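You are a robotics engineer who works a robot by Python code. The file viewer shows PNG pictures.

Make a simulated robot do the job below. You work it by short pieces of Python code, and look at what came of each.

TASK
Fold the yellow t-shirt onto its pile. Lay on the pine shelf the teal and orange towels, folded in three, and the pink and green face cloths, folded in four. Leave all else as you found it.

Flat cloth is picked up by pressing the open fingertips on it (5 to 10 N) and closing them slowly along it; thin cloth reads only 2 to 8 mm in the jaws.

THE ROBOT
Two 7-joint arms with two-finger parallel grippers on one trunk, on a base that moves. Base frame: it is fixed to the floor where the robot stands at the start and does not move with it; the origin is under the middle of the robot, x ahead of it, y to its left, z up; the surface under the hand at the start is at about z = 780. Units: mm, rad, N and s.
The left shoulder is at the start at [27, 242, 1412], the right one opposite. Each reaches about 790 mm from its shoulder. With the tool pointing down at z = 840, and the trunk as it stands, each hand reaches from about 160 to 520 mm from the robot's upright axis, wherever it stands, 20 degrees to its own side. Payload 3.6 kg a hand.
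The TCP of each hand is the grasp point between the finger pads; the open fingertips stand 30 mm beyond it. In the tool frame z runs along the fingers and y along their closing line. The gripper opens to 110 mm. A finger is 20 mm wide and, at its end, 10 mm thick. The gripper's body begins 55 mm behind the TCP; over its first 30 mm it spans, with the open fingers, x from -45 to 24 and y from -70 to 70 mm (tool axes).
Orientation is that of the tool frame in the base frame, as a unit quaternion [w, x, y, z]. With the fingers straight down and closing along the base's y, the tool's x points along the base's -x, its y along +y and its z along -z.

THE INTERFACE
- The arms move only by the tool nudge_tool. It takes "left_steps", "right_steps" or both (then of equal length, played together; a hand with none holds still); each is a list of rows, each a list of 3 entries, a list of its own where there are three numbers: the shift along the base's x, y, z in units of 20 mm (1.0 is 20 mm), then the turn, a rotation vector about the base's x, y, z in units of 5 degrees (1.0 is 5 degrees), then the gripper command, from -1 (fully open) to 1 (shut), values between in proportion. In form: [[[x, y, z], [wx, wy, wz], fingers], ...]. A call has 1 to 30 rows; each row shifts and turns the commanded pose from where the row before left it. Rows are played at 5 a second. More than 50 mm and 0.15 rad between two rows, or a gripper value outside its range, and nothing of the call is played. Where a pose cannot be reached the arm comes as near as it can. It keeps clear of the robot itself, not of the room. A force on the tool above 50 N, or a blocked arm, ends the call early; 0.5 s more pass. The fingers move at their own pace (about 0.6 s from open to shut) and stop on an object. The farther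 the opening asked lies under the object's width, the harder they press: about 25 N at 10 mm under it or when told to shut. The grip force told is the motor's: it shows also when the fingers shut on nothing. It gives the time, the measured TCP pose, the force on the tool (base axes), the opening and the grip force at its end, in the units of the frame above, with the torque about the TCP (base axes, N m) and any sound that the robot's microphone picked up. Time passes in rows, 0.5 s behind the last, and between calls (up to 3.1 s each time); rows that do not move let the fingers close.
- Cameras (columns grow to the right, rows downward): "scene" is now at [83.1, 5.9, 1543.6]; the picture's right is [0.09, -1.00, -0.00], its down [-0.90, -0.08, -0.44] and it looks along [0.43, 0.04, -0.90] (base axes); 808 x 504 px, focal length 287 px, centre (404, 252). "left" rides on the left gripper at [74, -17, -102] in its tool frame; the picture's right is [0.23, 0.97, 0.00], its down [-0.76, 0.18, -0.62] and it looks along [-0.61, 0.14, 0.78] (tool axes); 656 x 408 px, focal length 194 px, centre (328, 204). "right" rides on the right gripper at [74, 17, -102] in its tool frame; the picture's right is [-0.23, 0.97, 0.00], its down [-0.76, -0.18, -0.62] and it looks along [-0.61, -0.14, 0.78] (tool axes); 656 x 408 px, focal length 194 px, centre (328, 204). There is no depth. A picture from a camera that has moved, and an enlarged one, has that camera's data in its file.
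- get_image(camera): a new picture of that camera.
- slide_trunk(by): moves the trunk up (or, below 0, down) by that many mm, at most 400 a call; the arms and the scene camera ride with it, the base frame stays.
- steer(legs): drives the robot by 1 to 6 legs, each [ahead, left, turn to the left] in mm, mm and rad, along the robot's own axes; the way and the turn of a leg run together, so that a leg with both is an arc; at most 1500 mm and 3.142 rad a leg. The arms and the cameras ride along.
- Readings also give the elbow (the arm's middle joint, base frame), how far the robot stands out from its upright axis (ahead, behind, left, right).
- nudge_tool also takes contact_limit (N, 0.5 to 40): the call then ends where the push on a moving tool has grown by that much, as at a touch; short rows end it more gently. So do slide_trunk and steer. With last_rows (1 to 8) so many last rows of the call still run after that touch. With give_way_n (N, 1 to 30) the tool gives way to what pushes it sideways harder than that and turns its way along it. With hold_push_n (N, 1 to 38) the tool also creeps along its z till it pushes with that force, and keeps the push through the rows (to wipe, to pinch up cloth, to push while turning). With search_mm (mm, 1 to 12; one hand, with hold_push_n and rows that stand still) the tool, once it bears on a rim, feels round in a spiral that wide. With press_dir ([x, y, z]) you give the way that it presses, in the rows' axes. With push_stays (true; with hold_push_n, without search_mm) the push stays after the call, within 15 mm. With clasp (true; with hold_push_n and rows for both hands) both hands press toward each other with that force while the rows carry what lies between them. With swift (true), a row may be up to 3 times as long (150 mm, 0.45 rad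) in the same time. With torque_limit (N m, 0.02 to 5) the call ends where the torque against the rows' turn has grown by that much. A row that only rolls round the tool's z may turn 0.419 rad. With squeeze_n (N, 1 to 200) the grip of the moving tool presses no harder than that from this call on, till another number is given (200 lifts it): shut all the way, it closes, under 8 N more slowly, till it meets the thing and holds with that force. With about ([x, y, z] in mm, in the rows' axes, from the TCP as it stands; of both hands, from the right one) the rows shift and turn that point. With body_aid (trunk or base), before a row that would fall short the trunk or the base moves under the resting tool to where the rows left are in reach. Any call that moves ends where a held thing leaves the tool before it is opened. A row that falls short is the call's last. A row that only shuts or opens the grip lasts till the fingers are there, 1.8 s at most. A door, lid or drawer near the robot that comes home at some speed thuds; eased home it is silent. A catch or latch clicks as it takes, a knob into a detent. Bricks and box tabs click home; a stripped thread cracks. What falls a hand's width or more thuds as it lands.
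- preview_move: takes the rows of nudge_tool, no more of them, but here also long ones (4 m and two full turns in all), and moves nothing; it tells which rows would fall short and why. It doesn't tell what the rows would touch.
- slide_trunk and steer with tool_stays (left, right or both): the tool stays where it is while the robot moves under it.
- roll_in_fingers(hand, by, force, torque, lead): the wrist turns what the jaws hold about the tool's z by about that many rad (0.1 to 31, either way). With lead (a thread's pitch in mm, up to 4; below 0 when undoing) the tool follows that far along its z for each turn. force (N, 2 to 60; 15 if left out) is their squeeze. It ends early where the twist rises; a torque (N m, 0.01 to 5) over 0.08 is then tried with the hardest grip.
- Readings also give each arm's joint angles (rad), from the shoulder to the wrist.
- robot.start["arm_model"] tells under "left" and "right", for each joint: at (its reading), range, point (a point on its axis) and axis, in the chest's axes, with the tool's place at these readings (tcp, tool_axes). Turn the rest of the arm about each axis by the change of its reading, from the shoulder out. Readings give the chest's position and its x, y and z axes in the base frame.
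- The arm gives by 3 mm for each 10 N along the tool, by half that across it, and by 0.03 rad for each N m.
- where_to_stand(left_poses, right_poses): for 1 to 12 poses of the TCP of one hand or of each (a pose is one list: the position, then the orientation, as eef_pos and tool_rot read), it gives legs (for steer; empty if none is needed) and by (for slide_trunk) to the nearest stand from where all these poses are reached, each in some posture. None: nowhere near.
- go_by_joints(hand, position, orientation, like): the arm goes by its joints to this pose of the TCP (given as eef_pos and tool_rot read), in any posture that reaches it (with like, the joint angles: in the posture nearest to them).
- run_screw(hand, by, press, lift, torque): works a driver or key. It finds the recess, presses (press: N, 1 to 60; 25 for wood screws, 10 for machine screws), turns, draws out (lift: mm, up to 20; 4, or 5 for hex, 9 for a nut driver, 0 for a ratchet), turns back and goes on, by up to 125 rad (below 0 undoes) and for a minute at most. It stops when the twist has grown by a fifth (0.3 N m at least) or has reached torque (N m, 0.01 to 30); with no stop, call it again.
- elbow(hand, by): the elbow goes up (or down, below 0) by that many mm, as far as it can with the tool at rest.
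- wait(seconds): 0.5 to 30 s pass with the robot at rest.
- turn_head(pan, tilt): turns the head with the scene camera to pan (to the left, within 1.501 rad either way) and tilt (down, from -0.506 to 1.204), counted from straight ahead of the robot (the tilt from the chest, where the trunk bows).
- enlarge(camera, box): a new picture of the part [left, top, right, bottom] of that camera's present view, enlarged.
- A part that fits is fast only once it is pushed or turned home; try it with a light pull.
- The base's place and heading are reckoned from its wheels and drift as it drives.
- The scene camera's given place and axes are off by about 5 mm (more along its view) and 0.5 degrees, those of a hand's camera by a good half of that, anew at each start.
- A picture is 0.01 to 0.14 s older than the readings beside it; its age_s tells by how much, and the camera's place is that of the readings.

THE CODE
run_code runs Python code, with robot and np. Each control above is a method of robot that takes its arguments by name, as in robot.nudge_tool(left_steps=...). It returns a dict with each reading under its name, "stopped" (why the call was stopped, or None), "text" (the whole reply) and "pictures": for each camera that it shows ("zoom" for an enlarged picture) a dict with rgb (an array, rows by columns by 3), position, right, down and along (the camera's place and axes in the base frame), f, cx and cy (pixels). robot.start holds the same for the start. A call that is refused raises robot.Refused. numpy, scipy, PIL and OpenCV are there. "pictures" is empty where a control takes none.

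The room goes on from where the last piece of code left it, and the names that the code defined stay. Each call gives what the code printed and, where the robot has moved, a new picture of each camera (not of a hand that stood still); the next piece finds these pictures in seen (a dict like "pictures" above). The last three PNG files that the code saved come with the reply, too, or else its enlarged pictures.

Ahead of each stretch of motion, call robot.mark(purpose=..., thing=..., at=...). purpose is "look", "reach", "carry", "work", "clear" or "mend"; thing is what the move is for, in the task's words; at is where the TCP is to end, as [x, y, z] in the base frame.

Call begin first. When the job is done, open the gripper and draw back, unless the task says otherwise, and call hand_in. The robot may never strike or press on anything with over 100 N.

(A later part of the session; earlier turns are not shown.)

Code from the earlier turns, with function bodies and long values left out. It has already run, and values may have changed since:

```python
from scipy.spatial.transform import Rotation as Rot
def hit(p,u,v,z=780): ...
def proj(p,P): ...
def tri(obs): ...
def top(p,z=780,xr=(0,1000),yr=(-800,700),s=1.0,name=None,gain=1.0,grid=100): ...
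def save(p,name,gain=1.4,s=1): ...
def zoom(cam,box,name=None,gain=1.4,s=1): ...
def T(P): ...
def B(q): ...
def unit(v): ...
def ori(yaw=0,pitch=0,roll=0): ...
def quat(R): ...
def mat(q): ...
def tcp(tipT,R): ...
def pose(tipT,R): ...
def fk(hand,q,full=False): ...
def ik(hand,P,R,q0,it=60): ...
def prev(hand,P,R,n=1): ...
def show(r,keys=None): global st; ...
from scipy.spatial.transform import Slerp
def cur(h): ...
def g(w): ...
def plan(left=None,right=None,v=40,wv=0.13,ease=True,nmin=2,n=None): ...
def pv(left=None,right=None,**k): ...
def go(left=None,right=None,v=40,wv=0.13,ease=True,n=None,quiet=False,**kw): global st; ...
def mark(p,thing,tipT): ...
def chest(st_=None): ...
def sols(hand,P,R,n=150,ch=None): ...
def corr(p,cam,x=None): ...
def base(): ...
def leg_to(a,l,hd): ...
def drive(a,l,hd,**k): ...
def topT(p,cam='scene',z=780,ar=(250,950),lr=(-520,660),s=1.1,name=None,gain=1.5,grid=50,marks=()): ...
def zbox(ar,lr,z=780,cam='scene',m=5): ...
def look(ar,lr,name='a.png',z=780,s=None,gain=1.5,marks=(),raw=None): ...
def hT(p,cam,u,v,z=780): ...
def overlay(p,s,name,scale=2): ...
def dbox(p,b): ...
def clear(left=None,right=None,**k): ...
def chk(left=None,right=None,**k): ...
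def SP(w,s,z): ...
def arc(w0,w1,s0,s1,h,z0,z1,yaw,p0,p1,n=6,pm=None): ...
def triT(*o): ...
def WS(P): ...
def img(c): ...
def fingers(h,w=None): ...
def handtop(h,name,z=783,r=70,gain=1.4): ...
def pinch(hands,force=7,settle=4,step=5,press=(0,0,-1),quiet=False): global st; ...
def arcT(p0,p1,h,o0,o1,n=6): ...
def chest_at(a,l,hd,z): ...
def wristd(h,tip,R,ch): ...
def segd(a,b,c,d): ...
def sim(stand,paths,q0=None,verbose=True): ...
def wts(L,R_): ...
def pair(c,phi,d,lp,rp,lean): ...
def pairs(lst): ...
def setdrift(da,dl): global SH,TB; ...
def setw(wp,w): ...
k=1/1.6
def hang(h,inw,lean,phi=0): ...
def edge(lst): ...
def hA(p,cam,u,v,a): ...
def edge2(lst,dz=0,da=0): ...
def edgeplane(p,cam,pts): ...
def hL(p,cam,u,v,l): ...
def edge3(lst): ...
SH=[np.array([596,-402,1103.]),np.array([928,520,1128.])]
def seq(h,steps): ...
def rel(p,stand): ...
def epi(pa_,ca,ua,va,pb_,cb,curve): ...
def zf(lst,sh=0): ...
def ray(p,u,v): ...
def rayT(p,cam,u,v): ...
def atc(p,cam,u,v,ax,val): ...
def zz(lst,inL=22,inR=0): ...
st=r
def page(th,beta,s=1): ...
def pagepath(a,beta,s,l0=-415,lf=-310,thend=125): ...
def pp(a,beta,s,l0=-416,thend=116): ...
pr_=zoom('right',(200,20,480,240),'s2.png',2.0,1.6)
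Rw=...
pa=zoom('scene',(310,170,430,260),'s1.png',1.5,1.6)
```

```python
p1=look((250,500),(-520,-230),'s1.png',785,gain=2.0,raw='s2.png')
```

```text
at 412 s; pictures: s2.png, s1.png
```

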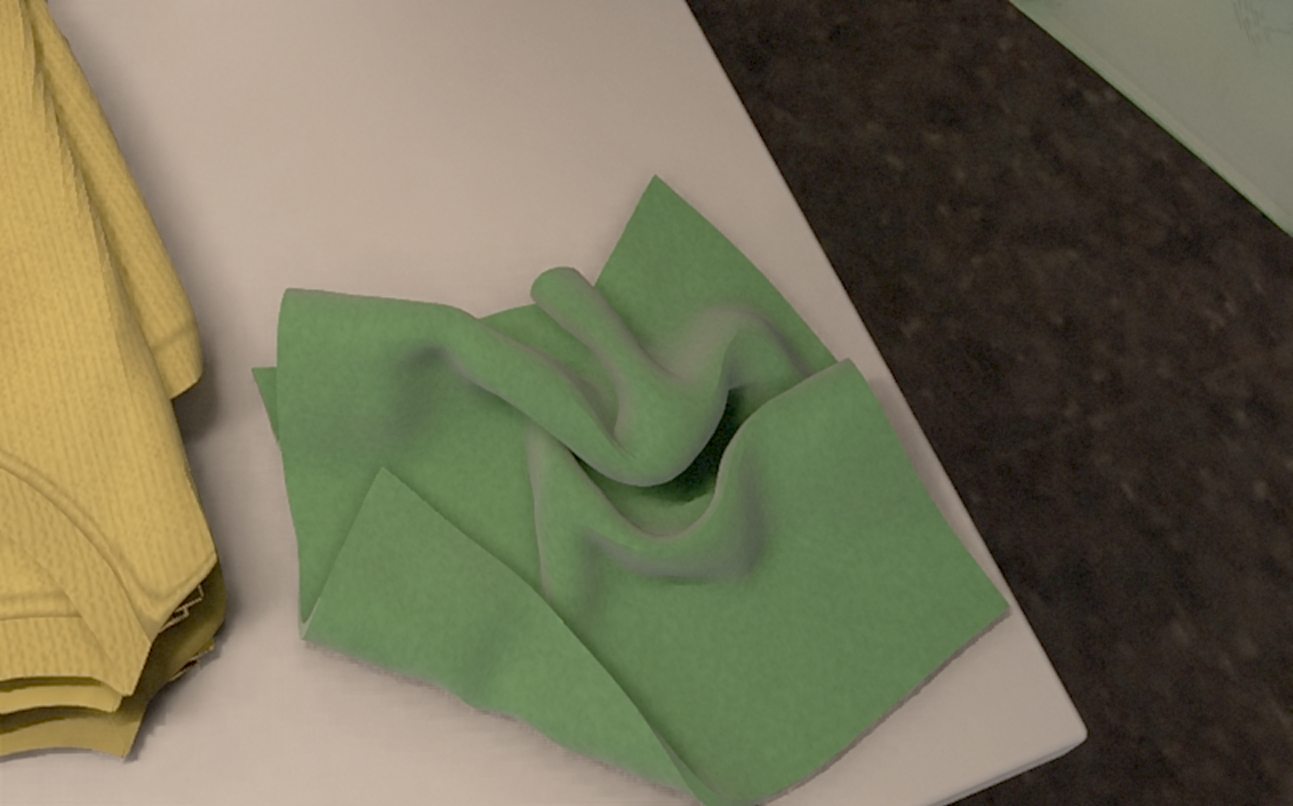

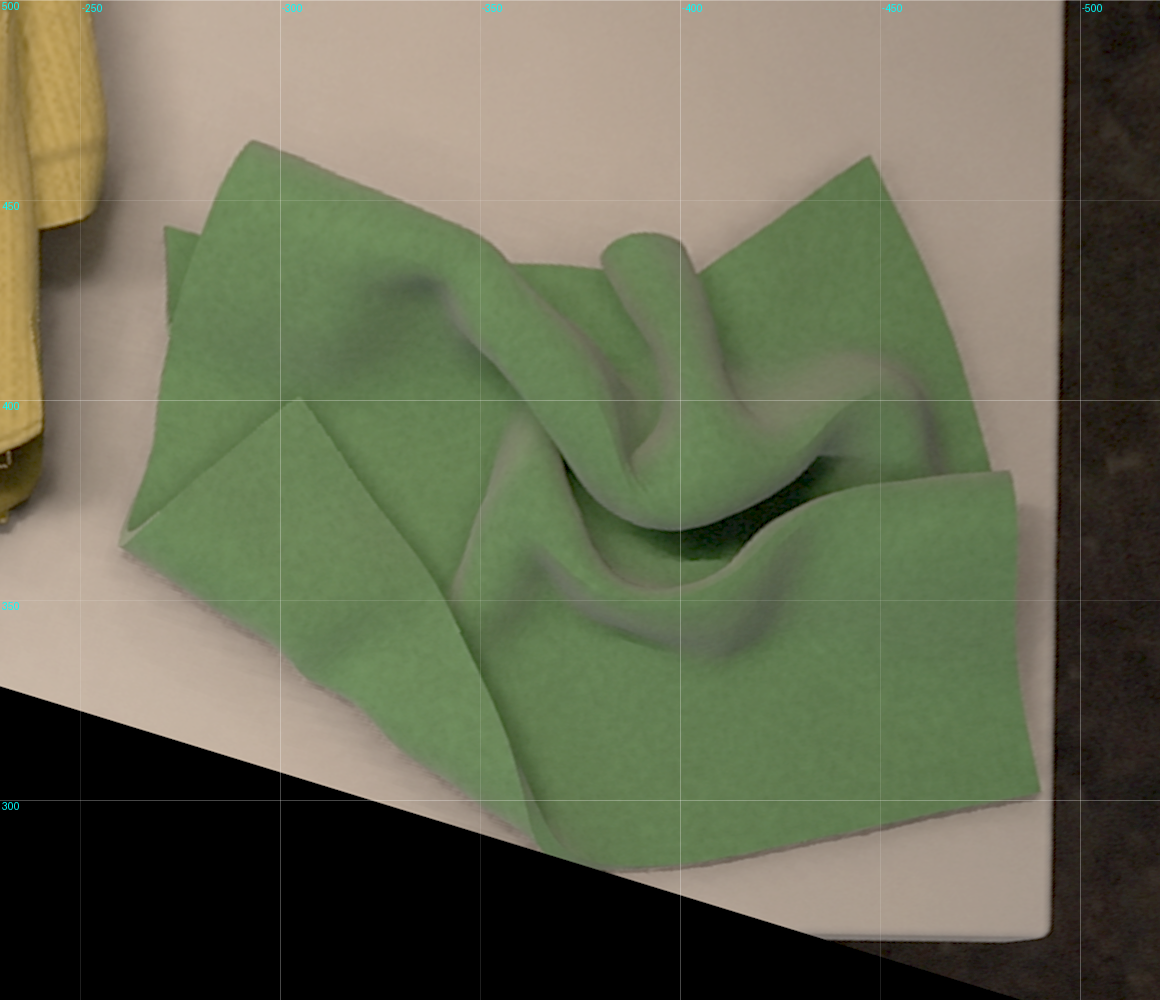

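```python
Rel=[((820,-220,1166),page(116,50,1),21),((817,-203,1171),page(116,50,1),24),((806,-188,1190),page(114,50,1),28)]
Go=[((785,-200,1232),page(104,46,1),34),((740,-330,1255),hang('right',5,40,30),42),((640,-460,1225),hang('right',14,28,0),46),((520,-490,1120),hang('right',12,12,-28),47),((400,-478,970),ori(32,8),47),((320,-464,850),ori(11,8),47)]
seq('right',[(w[0],w[1],1341) for w in Rel+Go]);chk(None,Rel+Go,v=40)
```

```text
right [ 820 -220 1166] 1341 elb [ 439. -346. 1235.] err 0 [ 1.22 -0.03 -0.93  1.01  0.52 -1.69 -2.09] shelf 87 table 397
right [ 817 -203 1171] 1341 elb [ 439. -333. 1240.] err 0 [ 1.23 -0.07 -0.94  0.98  0.51 -1.7  -2.07] shelf 88 table 398
right [ 806 -188 1190] 1341 elb [ 439. -327. 1242.] err 0 [ 1.24 -0.1  -0.9   1.03  0.54 -1.78 -2.04] shelf 94 table 403
right [ 785 -200 1232] 1341 elb [ 441. -337. 1243.] err 0 [ 1.23 -0.07 -0.7   1.2   0.71 -2.   -1.99] shelf 109 table 404
right [ 740 -330 1255] 1341 elb [ 434. -344. 1221.] err 0 [ 1.13 -0.14  0.3   1.44  1.2  -2.58 -1.09] shelf 124 table 383
right [ 640 -460 1225] 1341 elb [ 439. -281. 1287.] err 12 [ 1.39 -0.4   1.04  1.78  0.47 -2.86 -1.32] shelf 124 table 379
right [ 520 -490 1120] 1341 elb [ 412. -280. 1206.] err 43 [ 1.1  -0.4   1.03  2.15  0.33 -2.86 -1.11] shelf 142 table 368
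right [ 400 -478  970] 1341 elb [ 265. -278. 1068.] err 38 [ 0.4  -0.4   0.9   2.31  0.82 -2.86 -0.37] shelf 145 table 230
right [ 320 -464  850] 1341 elb [  66. -287. 1051.] err 0 [-0.31 -0.35  0.59  2.21  0.7  -2.01 -0.2 ] shelf 199 table 219
right {'body_sh': 30, 'tip_sh': 42, 'ikerr': -2} q [-0.52  0.13  0.25  2.21  0.89 -1.87  0.28]
33 rows; right hand would fall short: row 17, 18, 19, 20, 21, 22, 23, 24, 25, 26, 27, 29, 30 (row 17: joint 2, 6 at its end (1 is at the shoulder); short by 31.0 mm and 0.087 rad; another posture of the arm reaches the last pose; with body_aid the robot looks for a place from which the rows are in reach)
at 412 s; pictures: scene
```

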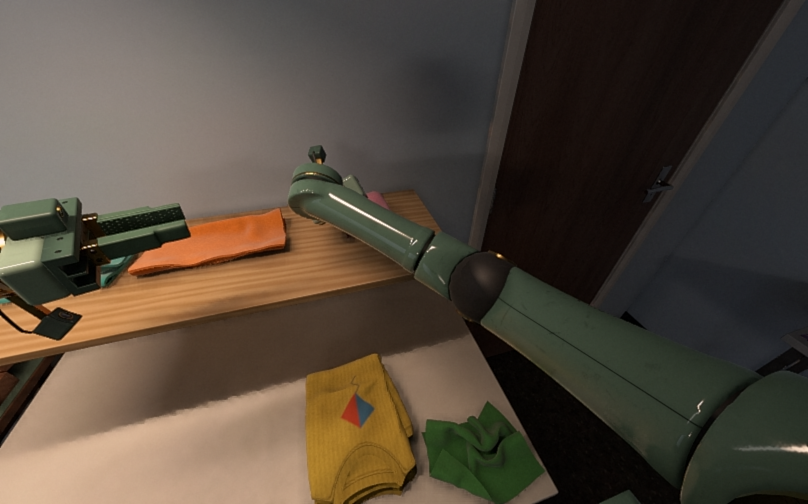

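```python
Go=[((790,-205,1232),page(102,48,1),34),((775,-350,1255),page(62,52,1),40),((710,-450,1235),hang('right',25,58,5),44),((590,-490,1165),hang('right',22,32,-8),47),((490,-490,1060),hang('right',14,14,-32),47),((390,-478,945),ori(30,8),47),((320,-464,850),ori(11,8),47)]
seq('right',[(w[0],w[1],1341) for w in Rel+Go]);chk(None,Rel+Go,v=40)
```

```text
right [ 820 -220 1166] 1341 elb [ 439. -346. 1235.] err 0 [ 1.22 -0.03 -0.93  1.01  0.52 -1.69 -2.09] shelf 87 table 397
right [ 817 -203 1171] 1341 elb [ 439. -333. 1240.] err 0 [ 1.23 -0.07 -0.94  0.98  0.51 -1.7  -2.07] shelf 88 table 398
right [ 806 -188 1190] 1341 elb [ 439. -327. 1242.] err 0 [ 1.24 -0.1  -0.9   1.03  0.54 -1.78 -2.04] shelf 94 table 403
right [ 790 -205 1232] 1341 elb [ 441. -348. 1238.] err 0 [ 1.21 -0.04 -0.71  1.23  0.7  -1.94 -1.99] shelf 109 table 400
right [ 775 -350 1255] 1341 elb [ 397. -468. 1177.] err 0 [ 0.95  0.31 -0.22  1.61  1.1  -1.69 -2.04] shelf 115 table 339
right [ 710 -450 1235] 1341 elb [ 347. -510. 1139.] err 0 [ 0.73  0.41  0.19  1.69  1.55 -1.86 -1.2 ] shelf 124 table 302
right [ 590 -490 1165] 1341 elb [ 260. -593. 1143.] err 0 [ 0.45  0.75  0.14  2.01  1.82 -2.12 -0.46] shelf 178 table 296
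right [ 490 -490 1060] 1341 elb [ 181. -618. 1142.] err 0 [ 0.08  0.87  0.07  2.26  1.7  -2.16  0.21] shelf 191 table 316
right [ 390 -478  945] 1341 elb [  94. -583. 1109.] err 0 [-0.3   0.71  0.1   2.28  1.46 -2.09  0.58] shelf 185 table 321
right [ 320 -464  850] 1341 elb [   4. -505. 1092.] err 0 [-0.57  0.41  0.1   2.21  0.93 -1.73  0.5 ] shelf 201 table 320
right {'body_sh': 30, 'tip_sh': 43, 'ikerr': 0} q [-0.57  0.39  0.11  2.21  0.92 -1.74  0.49]
35 rows; every row is in reach
at 412 s; pictures: scene
```

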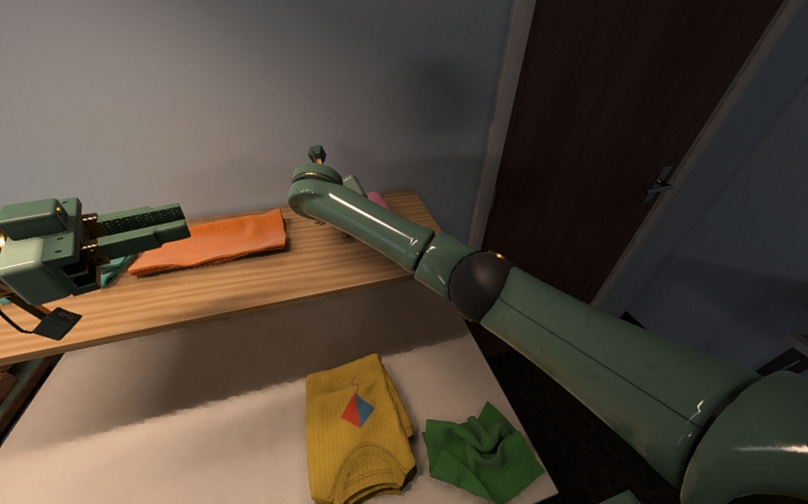

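```python
mark('clear','pink face cloth',(710,-450,1235))
r=go(None,Rel[:1],n=3,quiet=True)
r=go(None,Rel[1:],v=12,quiet=True)
r=go(None,Go[:3],v=38)
pa=zoom('scene',(310,170,430,260),'s1.png',1.5,1.6)
```

```text
t 418.3 stopped: None
left tip [ 579.92    0.71 1315.6 ] dir [ 0.34 -0.94 -0.09] y [0.94 0.34 0.08] F [0.54 0.01 0.6 ] w 30.6 0.0 elb [ 293.  333. 1184.] q [ 0.65  0.86 -0.3   2.01  2.21 -1.02 -0.43]
right tip [ 710.18 -450.16 1235.27] dir [ 0.73  0.49 -0.48] y [-0.53 -0.05 -0.85] F [-0.11 -0.26  0.5 ] w 43.2 0.0 elb [ 349. -507. 1139.] q [ 0.73  0.4   0.2   1.7   1.54 -1.88 -1.2 ]
base [ 108.78 -136.23] -0.3 chest [ 127.47 -137.53 1341.5 ] [0.9175, -0.3952, -0.045] [620.0, 320.0, 550.0, 480.0]
   right joints allow a turn about the tool's z of : [4.189, -1.745]
   stops so far : 2
at 418 s; pictures: scene, right, s1.png
```

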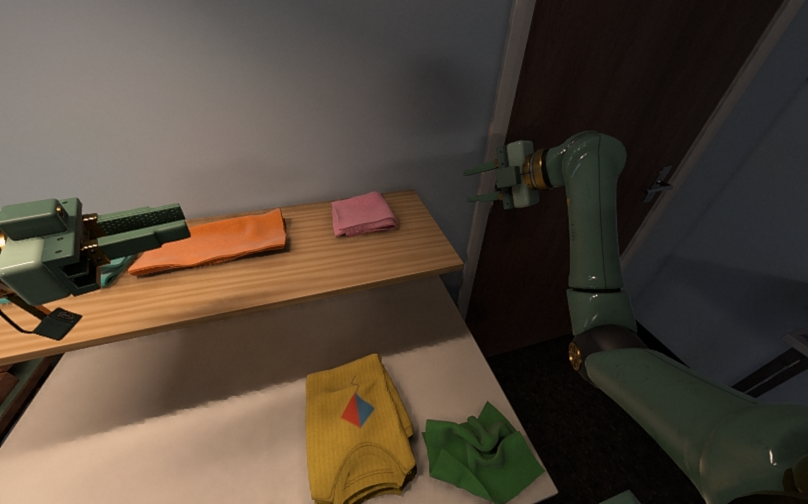

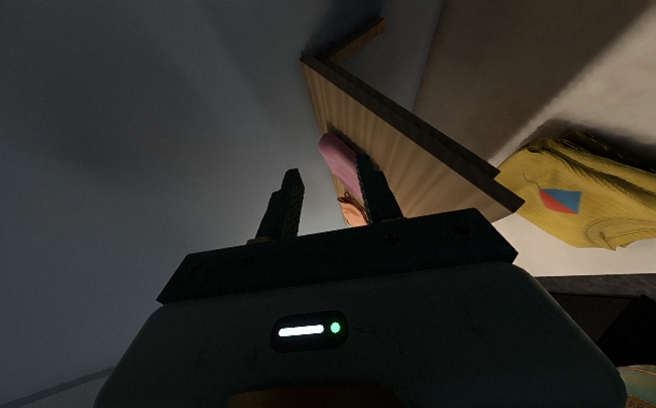

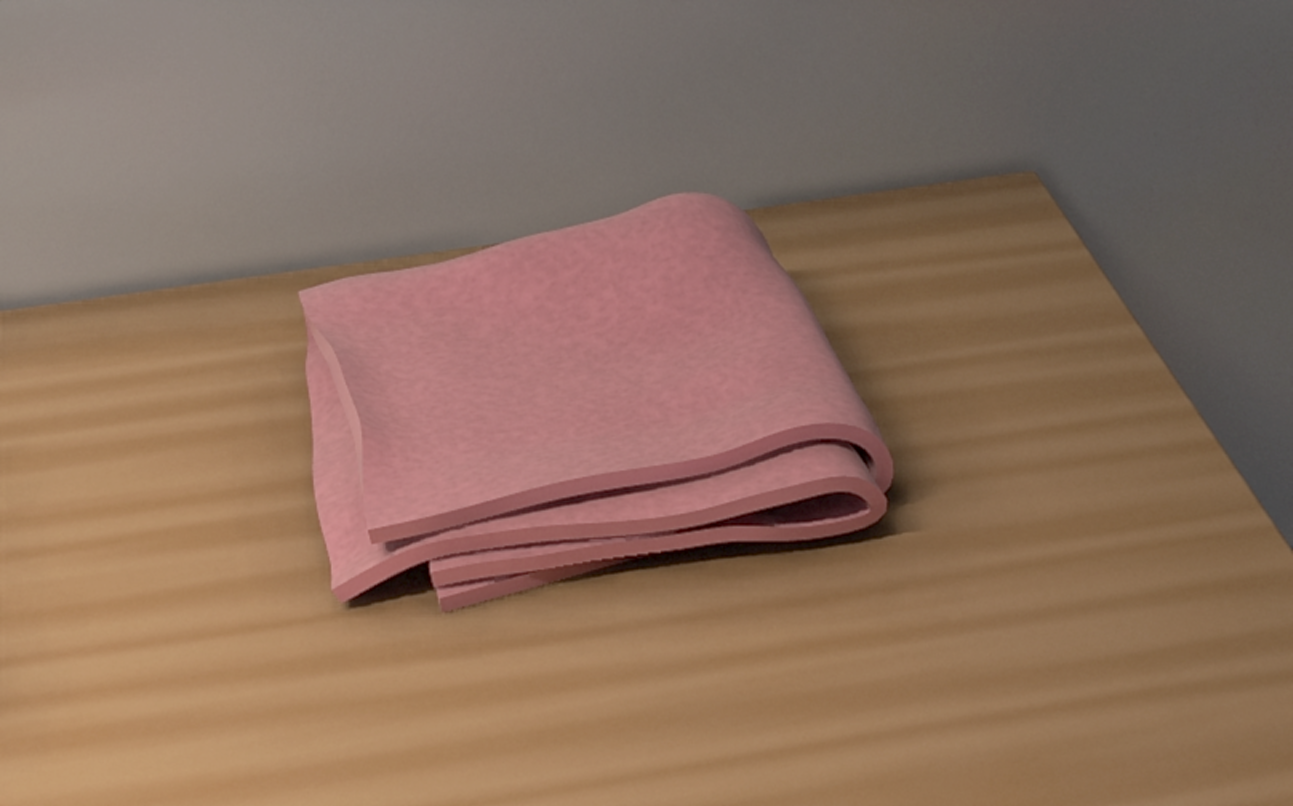

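```python
print('pink',[hT(pa,'scene',u*k,v*k,z).round() for u,v,z in[(340,602,1130),(445,610,1129),(372,540,1143),(880,525,1133),(300,292,1148),(700,193,1163),(700,545,1133)]])
mark('reach','green face cloth',(313,-462,786))
if chk(None,Go[3:],v=42): r=go(None,Go[3:],v=42)
handtop('right','h1.png',784,r=80,gain=2.2)
```

```text
pink [array([ 753., -169., 1130.]), array([ 744., -193., 1129.]), array([ 758., -179., 1143.]), array([ 742., -303., 1133.]), array([ 876., -175., 1148.]), array([ 871., -288., 1163.]), array([ 747., -258., 1133.])]
right {'ikerr': 0} q [-0.57  0.38  0.11  2.21  0.92 -1.75  0.48]
18 rows; every row is in reach
t 422.4 stopped: None
left tip [ 579.95    0.39 1315.8 ] dir [ 0.34 -0.94 -0.09] y [0.94 0.34 0.08] F [ 0.67 -0.04  0.7 ] w 30.6 0.1 elb [ 293.  333. 1184.] q [ 0.66  0.86 -0.3   2.01  2.21 -1.02 -0.43]
right tip [ 320.09 -464.3   849.38] dir [ 0.13  0.03 -0.99] y [-0.19  0.98  0.01] F [ 0.17 -0.15  0.4 ] w 46.1 0.0 elb [   5. -507. 1091.] q [-0.57  0.41  0.1   2.21  0.94 -1.74  0.5 ]
base [ 108.78 -136.23] -0.3 chest [ 127.55 -137.71 1340.8 ] [0.9175, -0.3952, -0.0453] [490.0, 320.0, 550.0, 440.0]
   right joints allow a turn about the tool's z of : [1.396, -4.189]
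   stops so far : 2
at 422 s; pictures: scene, right, h1.png
```

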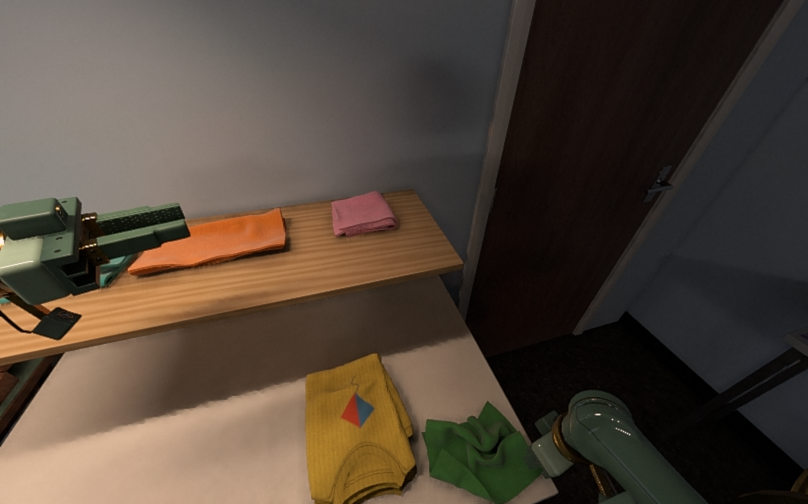

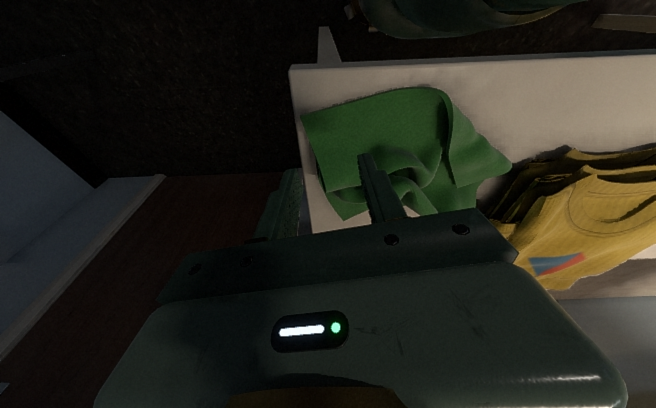

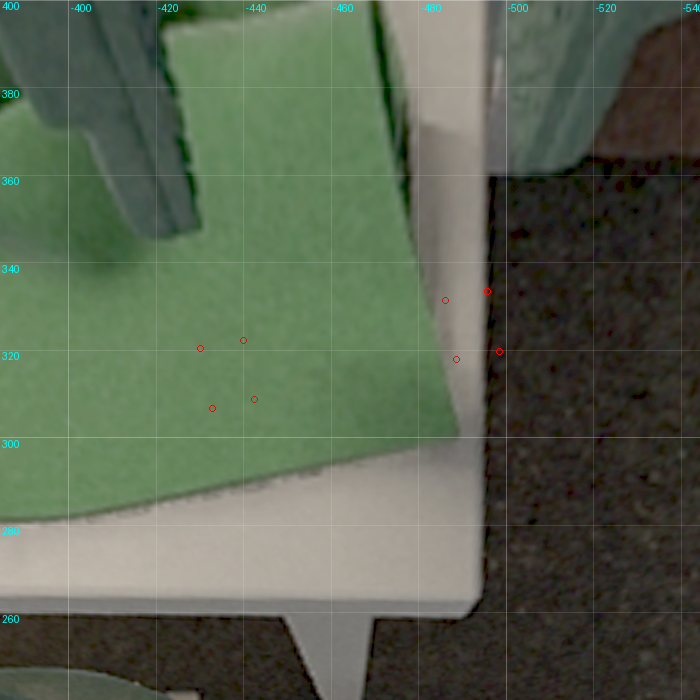

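```python
Rw=[((308,-456,793),ori(12,9),47)]
if chk(None,Rw,v=25):
    r=go(None,Rw,v=22,quiet=True)
    handtop('right','h1.png',784,r=60,gain=2.2)
    r=pinch(['right'],force=7,step=6,settle=5)
    zoom('right',(250,110,420,240),'h2.png',2.4,1.3)
```

```text
right {'ikerr': 0} q [-0.59  0.37  0.03  2.04  0.75 -1.47  0.35]
4 rows; every row is in reach
t 432.5 stopped: None
left tip [ 579.25    0.75 1315.4 ] dir [ 0.34 -0.94 -0.09] y [0.94 0.34 0.08] F [0.81 0.13 0.8 ] w 30.6 0.0 elb [ 293.  333. 1184.] q [ 0.65  0.86 -0.3   2.02  2.21 -1.02 -0.43]
right tip [ 308.5  -455.47  785.49] dir [ 0.16  0.03 -0.99] y [-0.2   0.98 -0.  ] F [-0.19  1.22  7.  ] w 7.3 6.1 elb [  -2. -490. 1087.] q [-0.58  0.36  0.02  2.01  0.73 -1.43  0.33]
base [ 108.78 -136.23] -0.3 chest [ 127.18 -137.11 1341.4 ] [0.9175, -0.3952, -0.0447] [490.0, 320.0, 550.0, 410.0]
   left_mean force : [0.74, -0.22, 0.74]
   right_mean force : [0.23, 0.97, 6.25]
   right joints allow a turn about the tool's z of : [1.222, -4.363]
   stops so far : 2
at 433 s; pictures: scene, right, h1.png, h2.png
```

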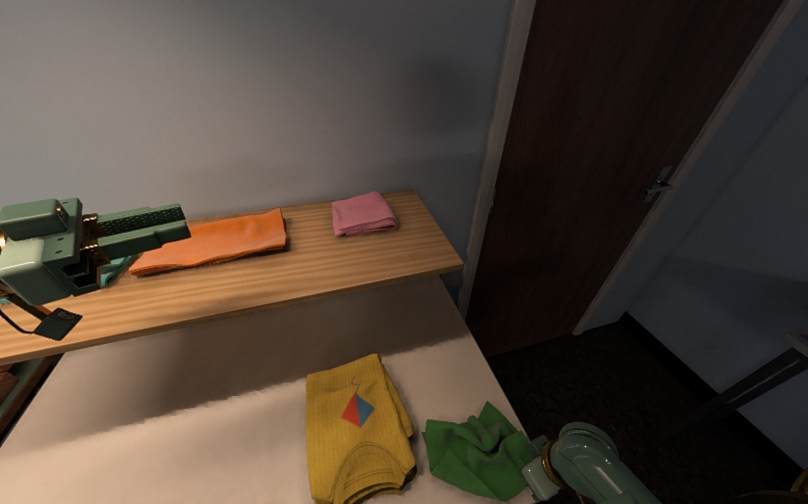

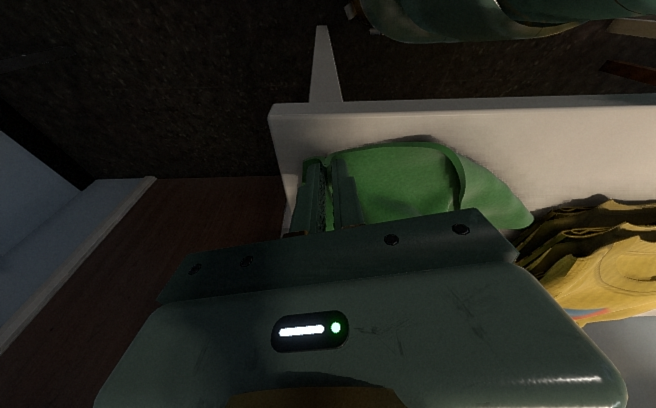

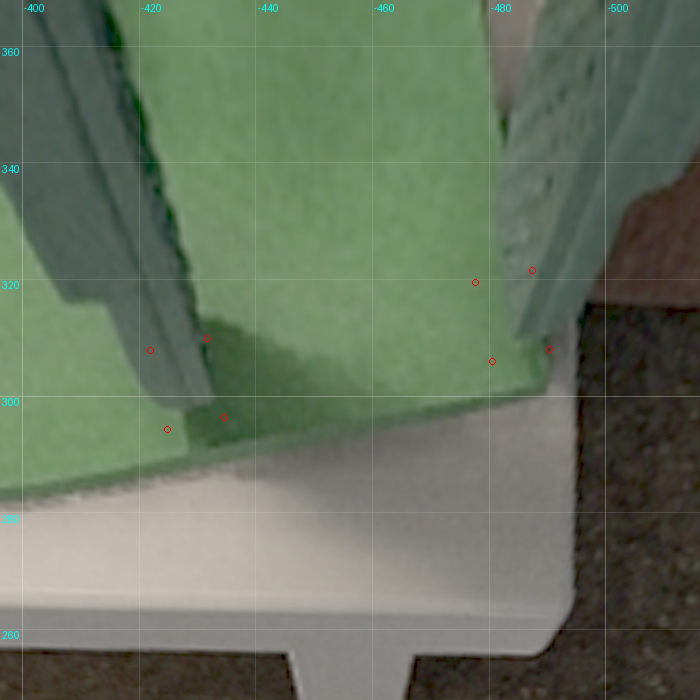

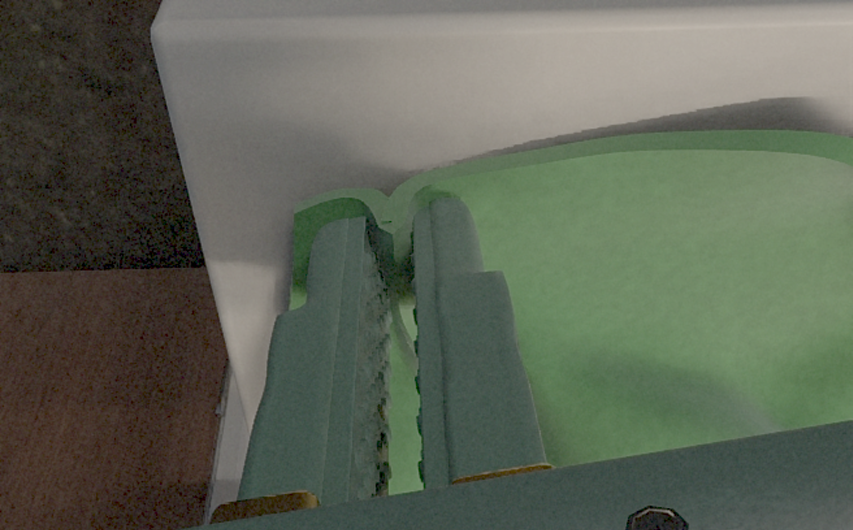

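```python
mark('carry','green face cloth',(690,-400,1490))
Rw=[((312,-456,830),ori(12,9),0),((375,-455,950),ori(30,10),0),((475,-445,1110),hang('right',14,14,-32),0),((545,-420,1300),hang('right',12,36,-10),0),((615,-405,1440),hang('right',10,50,0),0),((690,-400,1490),hang('right',10,55,5),0)]
tl,Rl=cur('left')
Lw=[(tl,Rl,30),(tl+[0,-20,0],Rl,30),(tl+[0,-55,-2],hang('left',88,4,22),30),(tl+[-2,-105,-5],hang('left',91,2,25),30),((577,-160,1306),hang('left',94,0,28),30),((578,-195,1304),hang('left',96,0,30),30)]
ok=chk(Lw,Rw,v=40);seq('right',[(w[0],w[1],1341) for w in Rw]);seq('left',[(w[0],w[1],1341) for w in Lw[2:]])
if ok:
    r=go(None,Rw[:1],v=20)
    if r['right_gripper_width']>1: r=go(Lw[1:],Rw[1:],v=40)
```

```text
left {'ikerr': 0} q [ 0.61  0.27 -0.6   2.12  1.02 -0.77  0.15]
right {'ikerr': 0} q [ 1.49  0.23 -0.02  1.57  1.74 -2.78 -0.26]
22 rows; every row is in reach
right [ 312 -456  830] 1341 elb [  -5. -497. 1093.] err 0 [-0.6   0.39  0.07  2.17  0.84 -1.61  0.42] shelf 270 table 349
right [ 375 -455  950] 1341 elb [  76. -571. 1103.] err 0 [-0.35  0.66  0.1   2.38  1.41 -2.1   0.61] shelf 209 table 321
right [ 475 -445 1110] 1341 elb [ 218. -635. 1176.] err 0 [ 0.3   0.98 -0.11  2.4   1.92 -2.3   0.58] shelf 201 table 320
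right [ 545 -420 1300] 1341 elb [ 325. -624. 1266.] err 0 [ 1.08  0.94 -0.35  2.28  2.23 -2.5   0.44] shelf 232 table 374
right [ 615 -405 1440] 1341 elb [ 399. -561. 1320.] err 0 [ 1.43  0.65 -0.34  1.92  2.16 -2.66  0.18] shelf 260 table 449
right [ 690 -400 1490] 1341 elb [ 449. -458. 1333.] err 0 [ 1.5   0.26 -0.05  1.57  1.74 -2.74 -0.27] shelf 200 table 483
left [ 579.25  -54.25 1313.4 ] 1341 elb [ 311.  309. 1166.] err 0 [ 0.68  0.75 -0.41  2.09  1.92 -0.85 -0.3 ] shelf 154 table 328
left [ 577.25 -104.25 1310.4 ] 1341 elb [ 325.  276. 1146.] err 0 [ 0.69  0.63 -0.51  2.15  1.57 -0.75 -0.08] shelf 147 table 308
left [ 577 -160 1306] 1341 elb [ 334.  215. 1113.] err 0 [ 0.65  0.41 -0.57  2.15  1.21 -0.77  0.11] shelf 139 table 275
left [ 578 -195 1304] 1341 elb [ 332.  170. 1095.] err 0 [ 0.61  0.26 -0.6   2.12  1.02 -0.78  0.15] shelf 135 table 257
t 433.7 stopped: None
left tip [ 579.42    0.28 1315.37] dir [ 0.34 -0.94 -0.09] y [0.94 0.33 0.08] F [0.72 0.09 0.7 ] w 30.6 0.0 elb [ 293.  333. 1184.] q [ 0.65  0.86 -0.3   2.02  2.21 -1.02 -0.43]
right tip [ 311.14 -456.73  827.78] dir [ 0.16  0.03 -0.99] y [-0.2   0.98 -0.  ] F [ 0.13 -0.05  0.2 ] w 5.9 2.1 elb [  -7. -498. 1094.] q [-0.61  0.38  0.07  2.16  0.82 -1.6   0.42]
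base [ 108.78 -136.23] -0.3 chest [ 127.36 -137.79 1341.3 ] [0.9175, -0.3952, -0.0449] [490.0, 320.0, 550.0, 420.0]
   right joints allow a turn about the tool's z of : [1.222, -4.363]
   stops so far : 2
t 438.7 stopped: None
left tip [ 578.3  -195.06 1304.35] dir [ 0.5  -0.86  0.1 ] y [ 0.87  0.5  -0.  ] F [ 0.71 -0.13  0.6 ] w 30.6 0.1 elb [ 333.  171. 1097.] q [ 0.61  0.27 -0.6   2.13  1.02 -0.77  0.15]
right tip [ 690.82 -400.23 1489.24] dir [ 0.79  0.24 -0.57] y [-0.57 -0.05 -0.82] F [-0.37 -0.16 -0.1 ] w 3.8 25.2 elb [ 430. -511. 1345.] q [ 1.53  0.46 -0.29  1.57  1.75 -2.42 -0.34]
base [ 108.78 -136.23] -0.3 chest [ 127.7  -138.08 1341.5 ] [0.9175, -0.3952, -0.0452] [590.0, 320.0, 380.0, 440.0]
   left joints allow a turn about the tool's z of : [6.283, -2.269]
   right joints allow a turn about the tool's z of : [3.491, -2.793]
   stops so far : 2
at 439 s; pictures: scene, right, left
```

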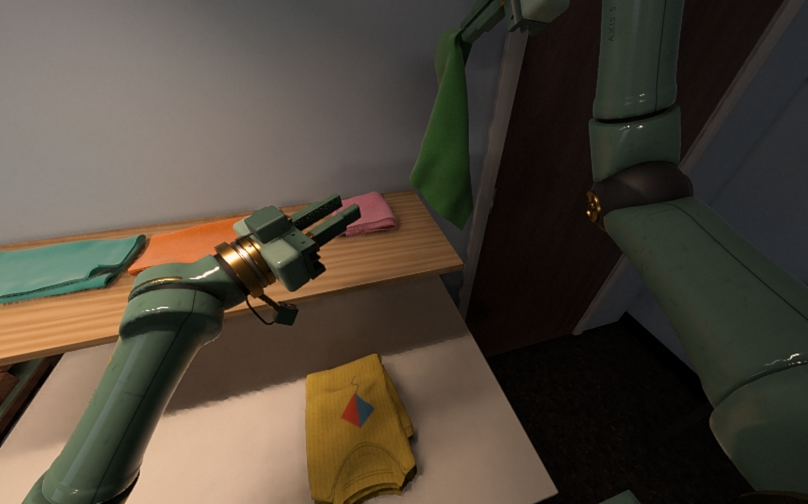

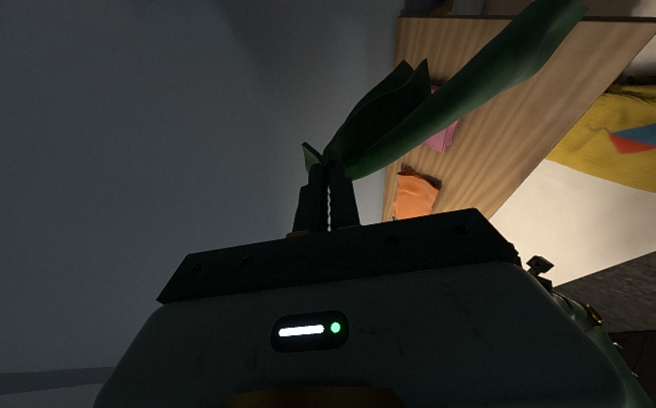

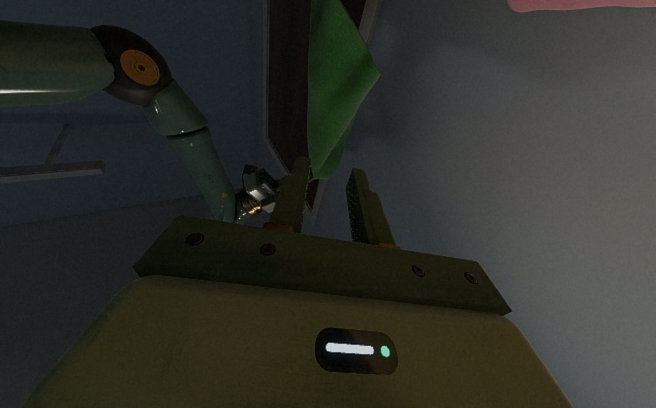

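```python
pa=zoom('scene',(370,15,520,240),'s1.png',2.0,1.6)
pb=zoom('left',(270,0,420,195),'s2.png',2.4,1.6)
pR=zoom('right',(285,0,600,200),'s3.png',3.0,1.6)
```

```text
at 444 s; pictures: s1.png, s2.png, s3.png
```

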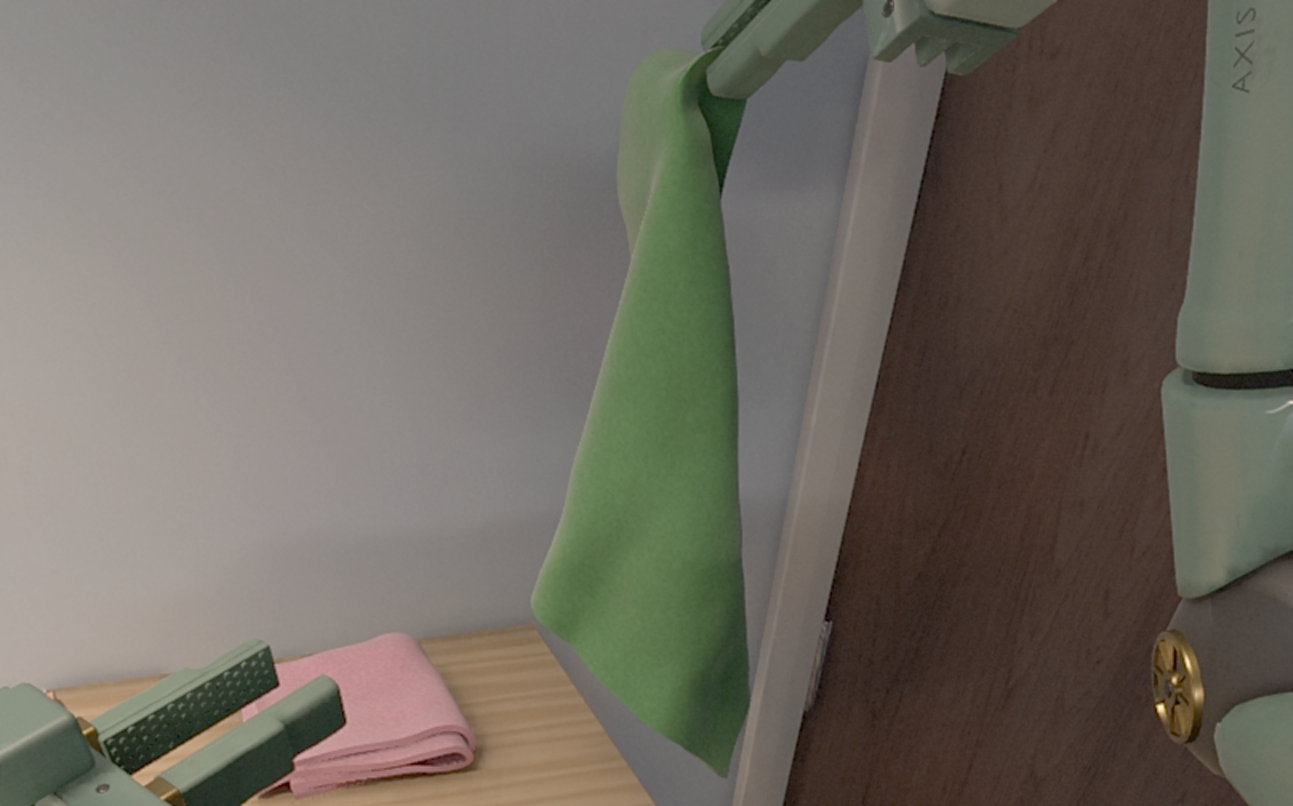

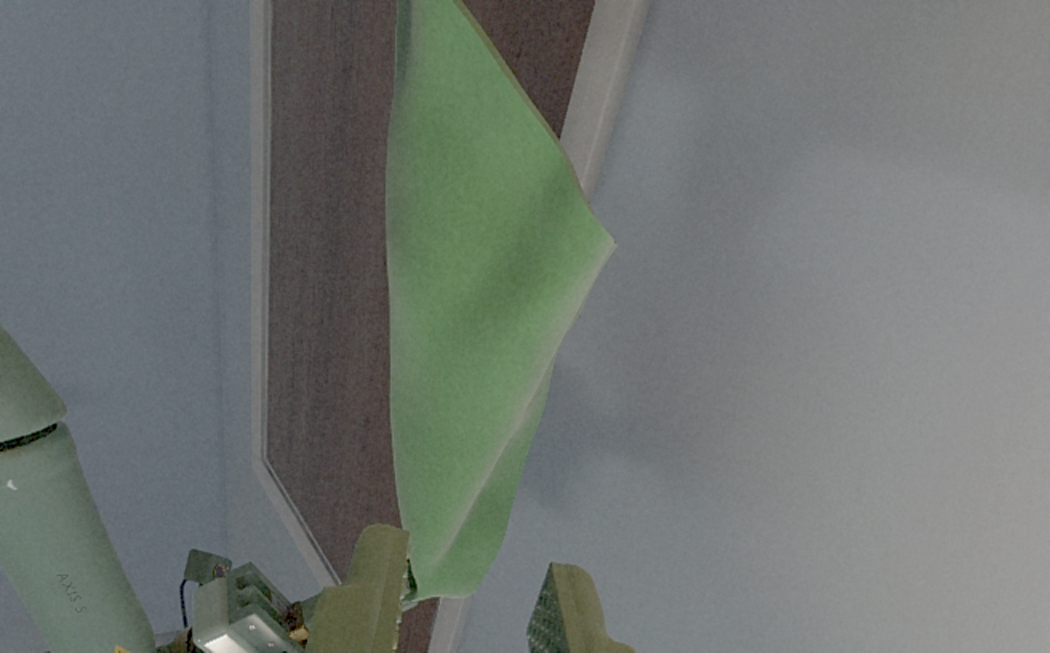

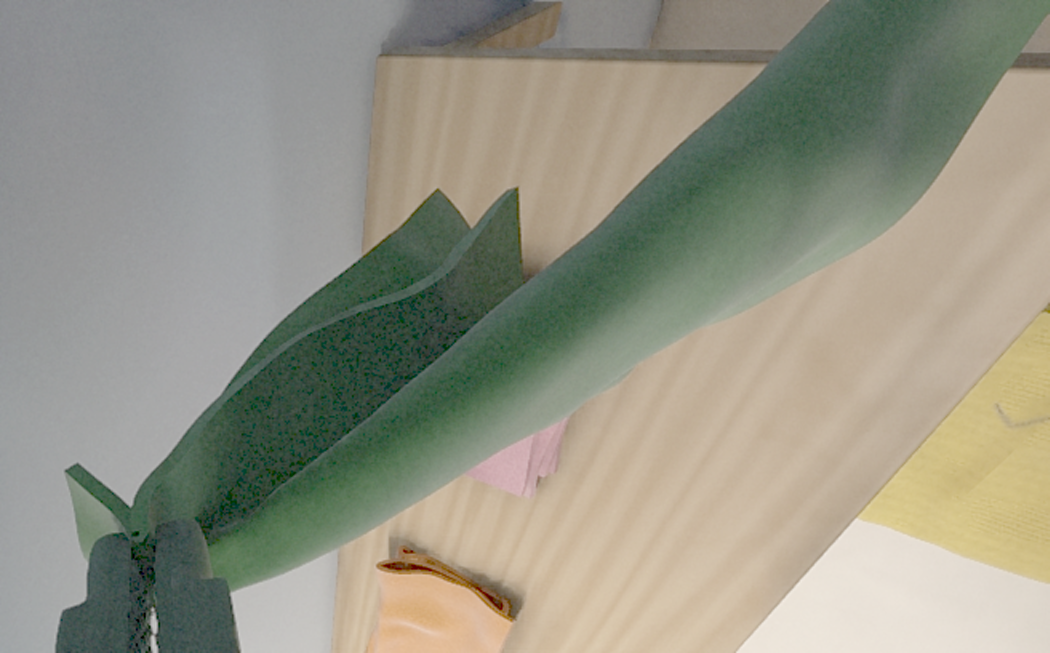

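```python
def ondist(p,cam,u,v,c,D):
    o,d=rayT(p,cam,u,v);b=d@(o-c);s=-b+np.sqrt(b*b-((o-c)@(o-c)-D*D));return o+s*d
t=cur('right')[0]
for D in(205,220,235):print(D,'A',ondist(pR,'right',438*k,190*k,t,D).round(),'B',ondist(pR,'right',516*k,188*k,t,D).round())
print('left fold',triT(('scene',pa,532*k,604*k),('left',pb,616*k,243*k)))
print('bottom',epi(pa,'scene',727,776,pR,'right',[(980,0),(1050,0)]),ondist(pa,'scene',727*k,776*k,t,312))
```

```text
205 A [ 756. -408. 1295.] B [ 730. -409. 1288.]
220 A [ 765. -403. 1282.] B [ 737. -404. 1274.]
235 A [ 774. -398. 1269.] B [ 745. -399. 1261.]
left fold (array([ 705.52, -327.33, 1258.66]), array([2.1, 2.1]))
bottom (np.float64(0.2), array([ 646.69, -428.42, 1164.02]), array([1028.28,    0.  ])) [ 620.06 -411.68 1185.59]
at 444 s; pictures: none, as the robot has not moved
```

```python
Rw=[((620,-385,1485),hang('right',10,55,35),0),((535,-345,1476),hang('right',10,55,72),0),((472,-315,1470),hang('right',10,55,105),0)]
Lw=[((570,-160,1296),hang('left',96,0,8),28),((552,-148,1284),hang('left',96,0,-16),26),((532,-155,1274),hang('left',96,0,-36),24)]
ok=chk(Lw,Rw,v=25,wv=0.11);seq('right',[(w[0],w[1],1341) for w in Rw]);seq('left',[(w[0],w[1],1341) for w in Lw]+[((450,-262,1278),hang('left',96,0,-36),1341)])
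```

```text
left {'arm_sh': 43, 'cam_sh': 38, 'ikerr': -7} q [ 0.89  0.04 -0.34  1.21  2.86 -2.23 -0.3 ]
right {'ikerr': -180} q [ 2.3   0.89 -1.57  1.27  2.86 -2.44 -1.54]
18 rows; right hand would fall short: row 12, 13, 14, 15, 16, 17 (row 12: joint 5 at its end (1 is at the shoulder); short by 8.0 mm and 0.07 rad; another posture of the arm reaches the last pose; with body_aid the robot looks for a place from which the rows are in reach)
right [ 620 -385 1485] 1341 elb [ 410. -547. 1335.] err 0 [ 1.49  0.58 -0.18  1.58  2.32 -2.45 -0.56] shelf 237 table 498
right [ 535 -345 1476] 1341 elb [ 384. -581. 1349.] err 7 [ 1.54  0.74 -0.42  1.52  2.86 -2.3  -0.99] shelf 258 table 498
right [ 472 -315 1470] 1341 elb [ 238. -386. 1640.] err 302 [ 2.97  0.08 -2.57  0.72  2.86 -2.82 -1.78] shelf 313 table 528
left [ 570 -160 1296] 1341 elb [ 353.  235. 1141.] err 0 [ 0.76  0.49 -0.63  1.89  2.13 -0.81 -0.62] shelf 93 table 268
left [ 552 -148 1284] 1341 elb [ 383.  207. 1160.] err 0 [ 0.88  0.39 -0.64  1.53  2.72 -1.42 -0.75] shelf 59 table 304
left [ 532 -155 1274] 1341 elb [ 399.   97. 1153.] err 4 [ 0.89  0.   -0.29  1.21  2.86 -2.28 -0.25] shelf 35 table 315
left [ 450 -262 1278] 1341 elb [ 348.   19. 1115.] err 0 [ 0.68 -0.25 -0.33  1.5   2.48 -2.07 -0.24] shelf 37 table 277
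at 444 s; pictures: scene
```

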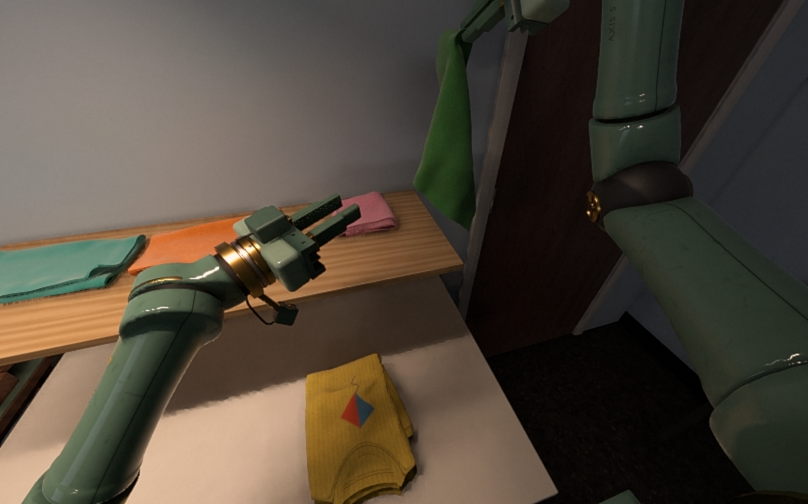

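```python
def seqq(h,steps,q=None,verbose=False):
    q=np.array(st[h+'_joint angles']) if q is None else q;b,hd=base();pt,pR=cur(h);pz=st['chest position'][2];m=1e9;E=0;Q=[]
    for t,R,z in steps:
        S_=Slerp([0,1],Rot.from_matrix([pR,R]))
        for f in np.linspace(0,1,7)[1:]:
            c,A=chest_at(b[0],b[1],hd,pz+(z-pz)*f);Rf_=S_(f).as_matrix();P=tcp(pt+(np.array(t)-pt)*f,Rf_);q,e,er=ik(h,A.T@(P-c),A.T@Rf_,q)
            pts=fk(h,q,True)[2];eb=T(c+A@pts[3]);wr=T(c+A@pts[5]);m=min(m,dbox(np.linspace(eb,wr,6),SH).min()-58);E=max(E,e+200*er);Q.append(q)
        pt,pR,pz=np.array(t,float),R,z
    Q=np.array(Q);return dict(err=round(E),shelf=round(m),elb=eb.round(),q=q.round(2),qmin=Q.min(0).round(2),qmax=Q.max(0).round(2))
tr,Rr=cur('right');tl,Rl=cur('left')
for tz,z,lean in[(1500,1470,55),(1500,1470,35),(1560,1470,55),(1341,1250,55),(1341,1250,35),(1341,1440,25)]:
    S=[(tr,Rr,tz),((600,-385,(1489+z)/2+30*(z<1400)),hang('right',10,(55+lean)/2,30),tz),((500,-345,z+40*(z<1400)),hang('right',10,lean,70),tz),((472,-325,z),hang('right',10,lean,105),tz)]
    print(tz,z,lean,'R',seqq('right',S))
    zc=z-195
    S=[(tl,Rl,tz),((540,-160,(1304+zc)/2),hang('left',96,0,8),tz),((525,-150,zc),hang('left',96,0,-16),tz),((520,-175,zc),hang('left',96,0,-34),tz),((452,-270,zc+5),hang('left',96,0,-34),tz)]
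    print('      L',seqq('left',S))
```

```text
1500 1470 55 R {'err': 118, 'shelf': 241, 'elb': array([ 330., -620., 1471.]), 'q': array([ 1.35,  0.95, -0.91,  1.65,  2.86, -2.13, -1.81]), 'qmin': array([ 0.8 ,  0.44, -0.91,  1.63,  1.43, -2.38, -1.81]), 'qmax': array([ 1.43,  0.95,  0.04,  2.01,  2.86, -2.1 , -0.38])}
      L {'err': 0, 'shelf': 66, 'elb': array([ 439.,  108., 1421.]), 'q': array([ 1.38,  0.09, -2.13,  1.13,  0.02,  1.47,  0.44]), 'qmin': array([ 0.49,  0.09, -2.17,  0.83, -0.22, -0.68, -0.53]), 'qmax': array([ 1.4 ,  0.66, -0.63,  2.08,  1.3 ,  1.93,  0.44])}
1500 1470 35 R {'err': 90, 'shelf': 241, 'elb': array([ 334., -613., 1550.]), 'q': array([ 1.8 ,  0.93, -1.38,  1.7 ,  2.86, -2.11, -1.78]), 'qmin': array([ 0.98,  0.44, -1.38,  1.63,  1.43, -2.45, -1.78]), 'qmax': array([ 1.8 ,  0.96, -0.12,  1.91,  2.86, -2.1 , -0.38])}
      L {'err': 0, 'shelf': 66, 'elb': array([ 439.,  108., 1421.]), 'q': array([ 1.38,  0.09, -2.13,  1.13,  0.02,  1.47,  0.44]), 'qmin': array([ 0.49,  0.09, -2.17,  0.83, -0.22, -0.68, -0.53]), 'qmax': array([ 1.4 ,  0.66, -0.63,  2.08,  1.3 ,  1.93,  0.44])}
1560 1470 55 R {'err': 58, 'shelf': 243, 'elb': array([ 321., -615., 1483.]), 'q': array([ 1.09,  0.92, -0.77,  1.7 ,  2.86, -2.11, -1.87]), 'qmin': array([ 0.6 ,  0.41, -0.77,  1.65,  1.29, -2.37, -1.87]), 'qmax': array([ 1.4 ,  0.92,  0.09,  2.05,  2.86, -2.  , -0.39])}
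      L {'err': 266, 'shelf': 19, 'elb': array([ 321.,  -38., 1355.]), 'q': array([ 0.82, -0.4 , -2.25,  0.03, -1.32,  2.86, -0.78]), 'qmin': array([ 0.49, -0.4 , -2.35,  0.03, -1.32, -0.64, -0.78]), 'qmax': array([ 1.25,  0.59, -0.64,  2.07,  1.27,  2.86,  0.29])}
1341 1250 55 R {'err': 55, 'shelf': 207, 'elb': array([ 325., -623., 1262.]), 'q': array([ 1.1 ,  0.96, -0.74,  1.77,  2.86, -2.07, -1.88]), 'qmin': array([ 0.75,  0.46, -0.74,  1.56,  1.75, -2.47, -1.88]), 'qmax': array([ 1.53,  0.96,  0.1 ,  2.02,  2.86, -2.07, -0.35])}
      L {'err': 0, 'shelf': -12, 'elb': array([ 328.,   54., 1089.]), 'q': array([ 0.59, -0.11, -0.58,  0.97,  2.54, -1.99, -0.99]), 'qmin': array([ 0.5 , -0.11, -0.79,  0.59,  1.02, -2.35, -1.25]), 'qmax': array([ 0.82,  0.55, -0.56,  2.12,  2.86, -0.44,  0.15])}
1341 1250 35 R {'err': 17, 'shelf': 235, 'elb': array([ 346., -618., 1317.]), 'q': array([ 1.43,  0.95, -1.04,  1.85,  2.86, -2.13, -1.69]), 'qmin': array([ 1.05,  0.46, -1.04,  1.56,  1.75, -2.52, -1.69]), 'qmax': array([ 1.53,  0.95, -0.24,  1.96,  2.86, -2.13, -0.33])}
      L {'err': 0, 'shelf': -12, 'elb': array([ 328.,   54., 1089.]), 'q': array([ 0.59, -0.11, -0.58,  0.97,  2.54, -1.99, -0.99]), 'qmin': array([ 0.5 , -0.11, -0.79,  0.59,  1.02, -2.35, -1.25]), 'qmax': array([ 0.82,  0.55, -0.56,  2.12,  2.86, -0.44,  0.15])}
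1341 1440 25 R {'err': 575, 'shelf': 235, 'elb': array([ 238., -350., 1639.]), 'q': array([ 2.97, -0.04, -2.57,  0.98,  2.86, -2.63, -1.89]), 'qmin': array([ 1.53, -0.04, -2.57,  0.98,  1.75, -2.63, -1.89]), 'qmax': array([ 2.97,  0.89, -0.28,  1.57,  2.86, -2.21, -0.28])}
      L {'err': 0, 'shelf': 21, 'elb': array([ 367.,   81., 1117.]), 'q': array([ 0.75, -0.02, -0.63,  1.48,  2.54, -1.68, -0.59]), 'qmin': array([ 0.62, -0.02, -0.74,  1.27,  1.02, -1.95, -0.83]), 'qmax': array([ 0.88,  0.55, -0.57,  2.12,  2.86, -0.57,  0.15])}
at 444 s; pictures: none, as the robot has not moved
```

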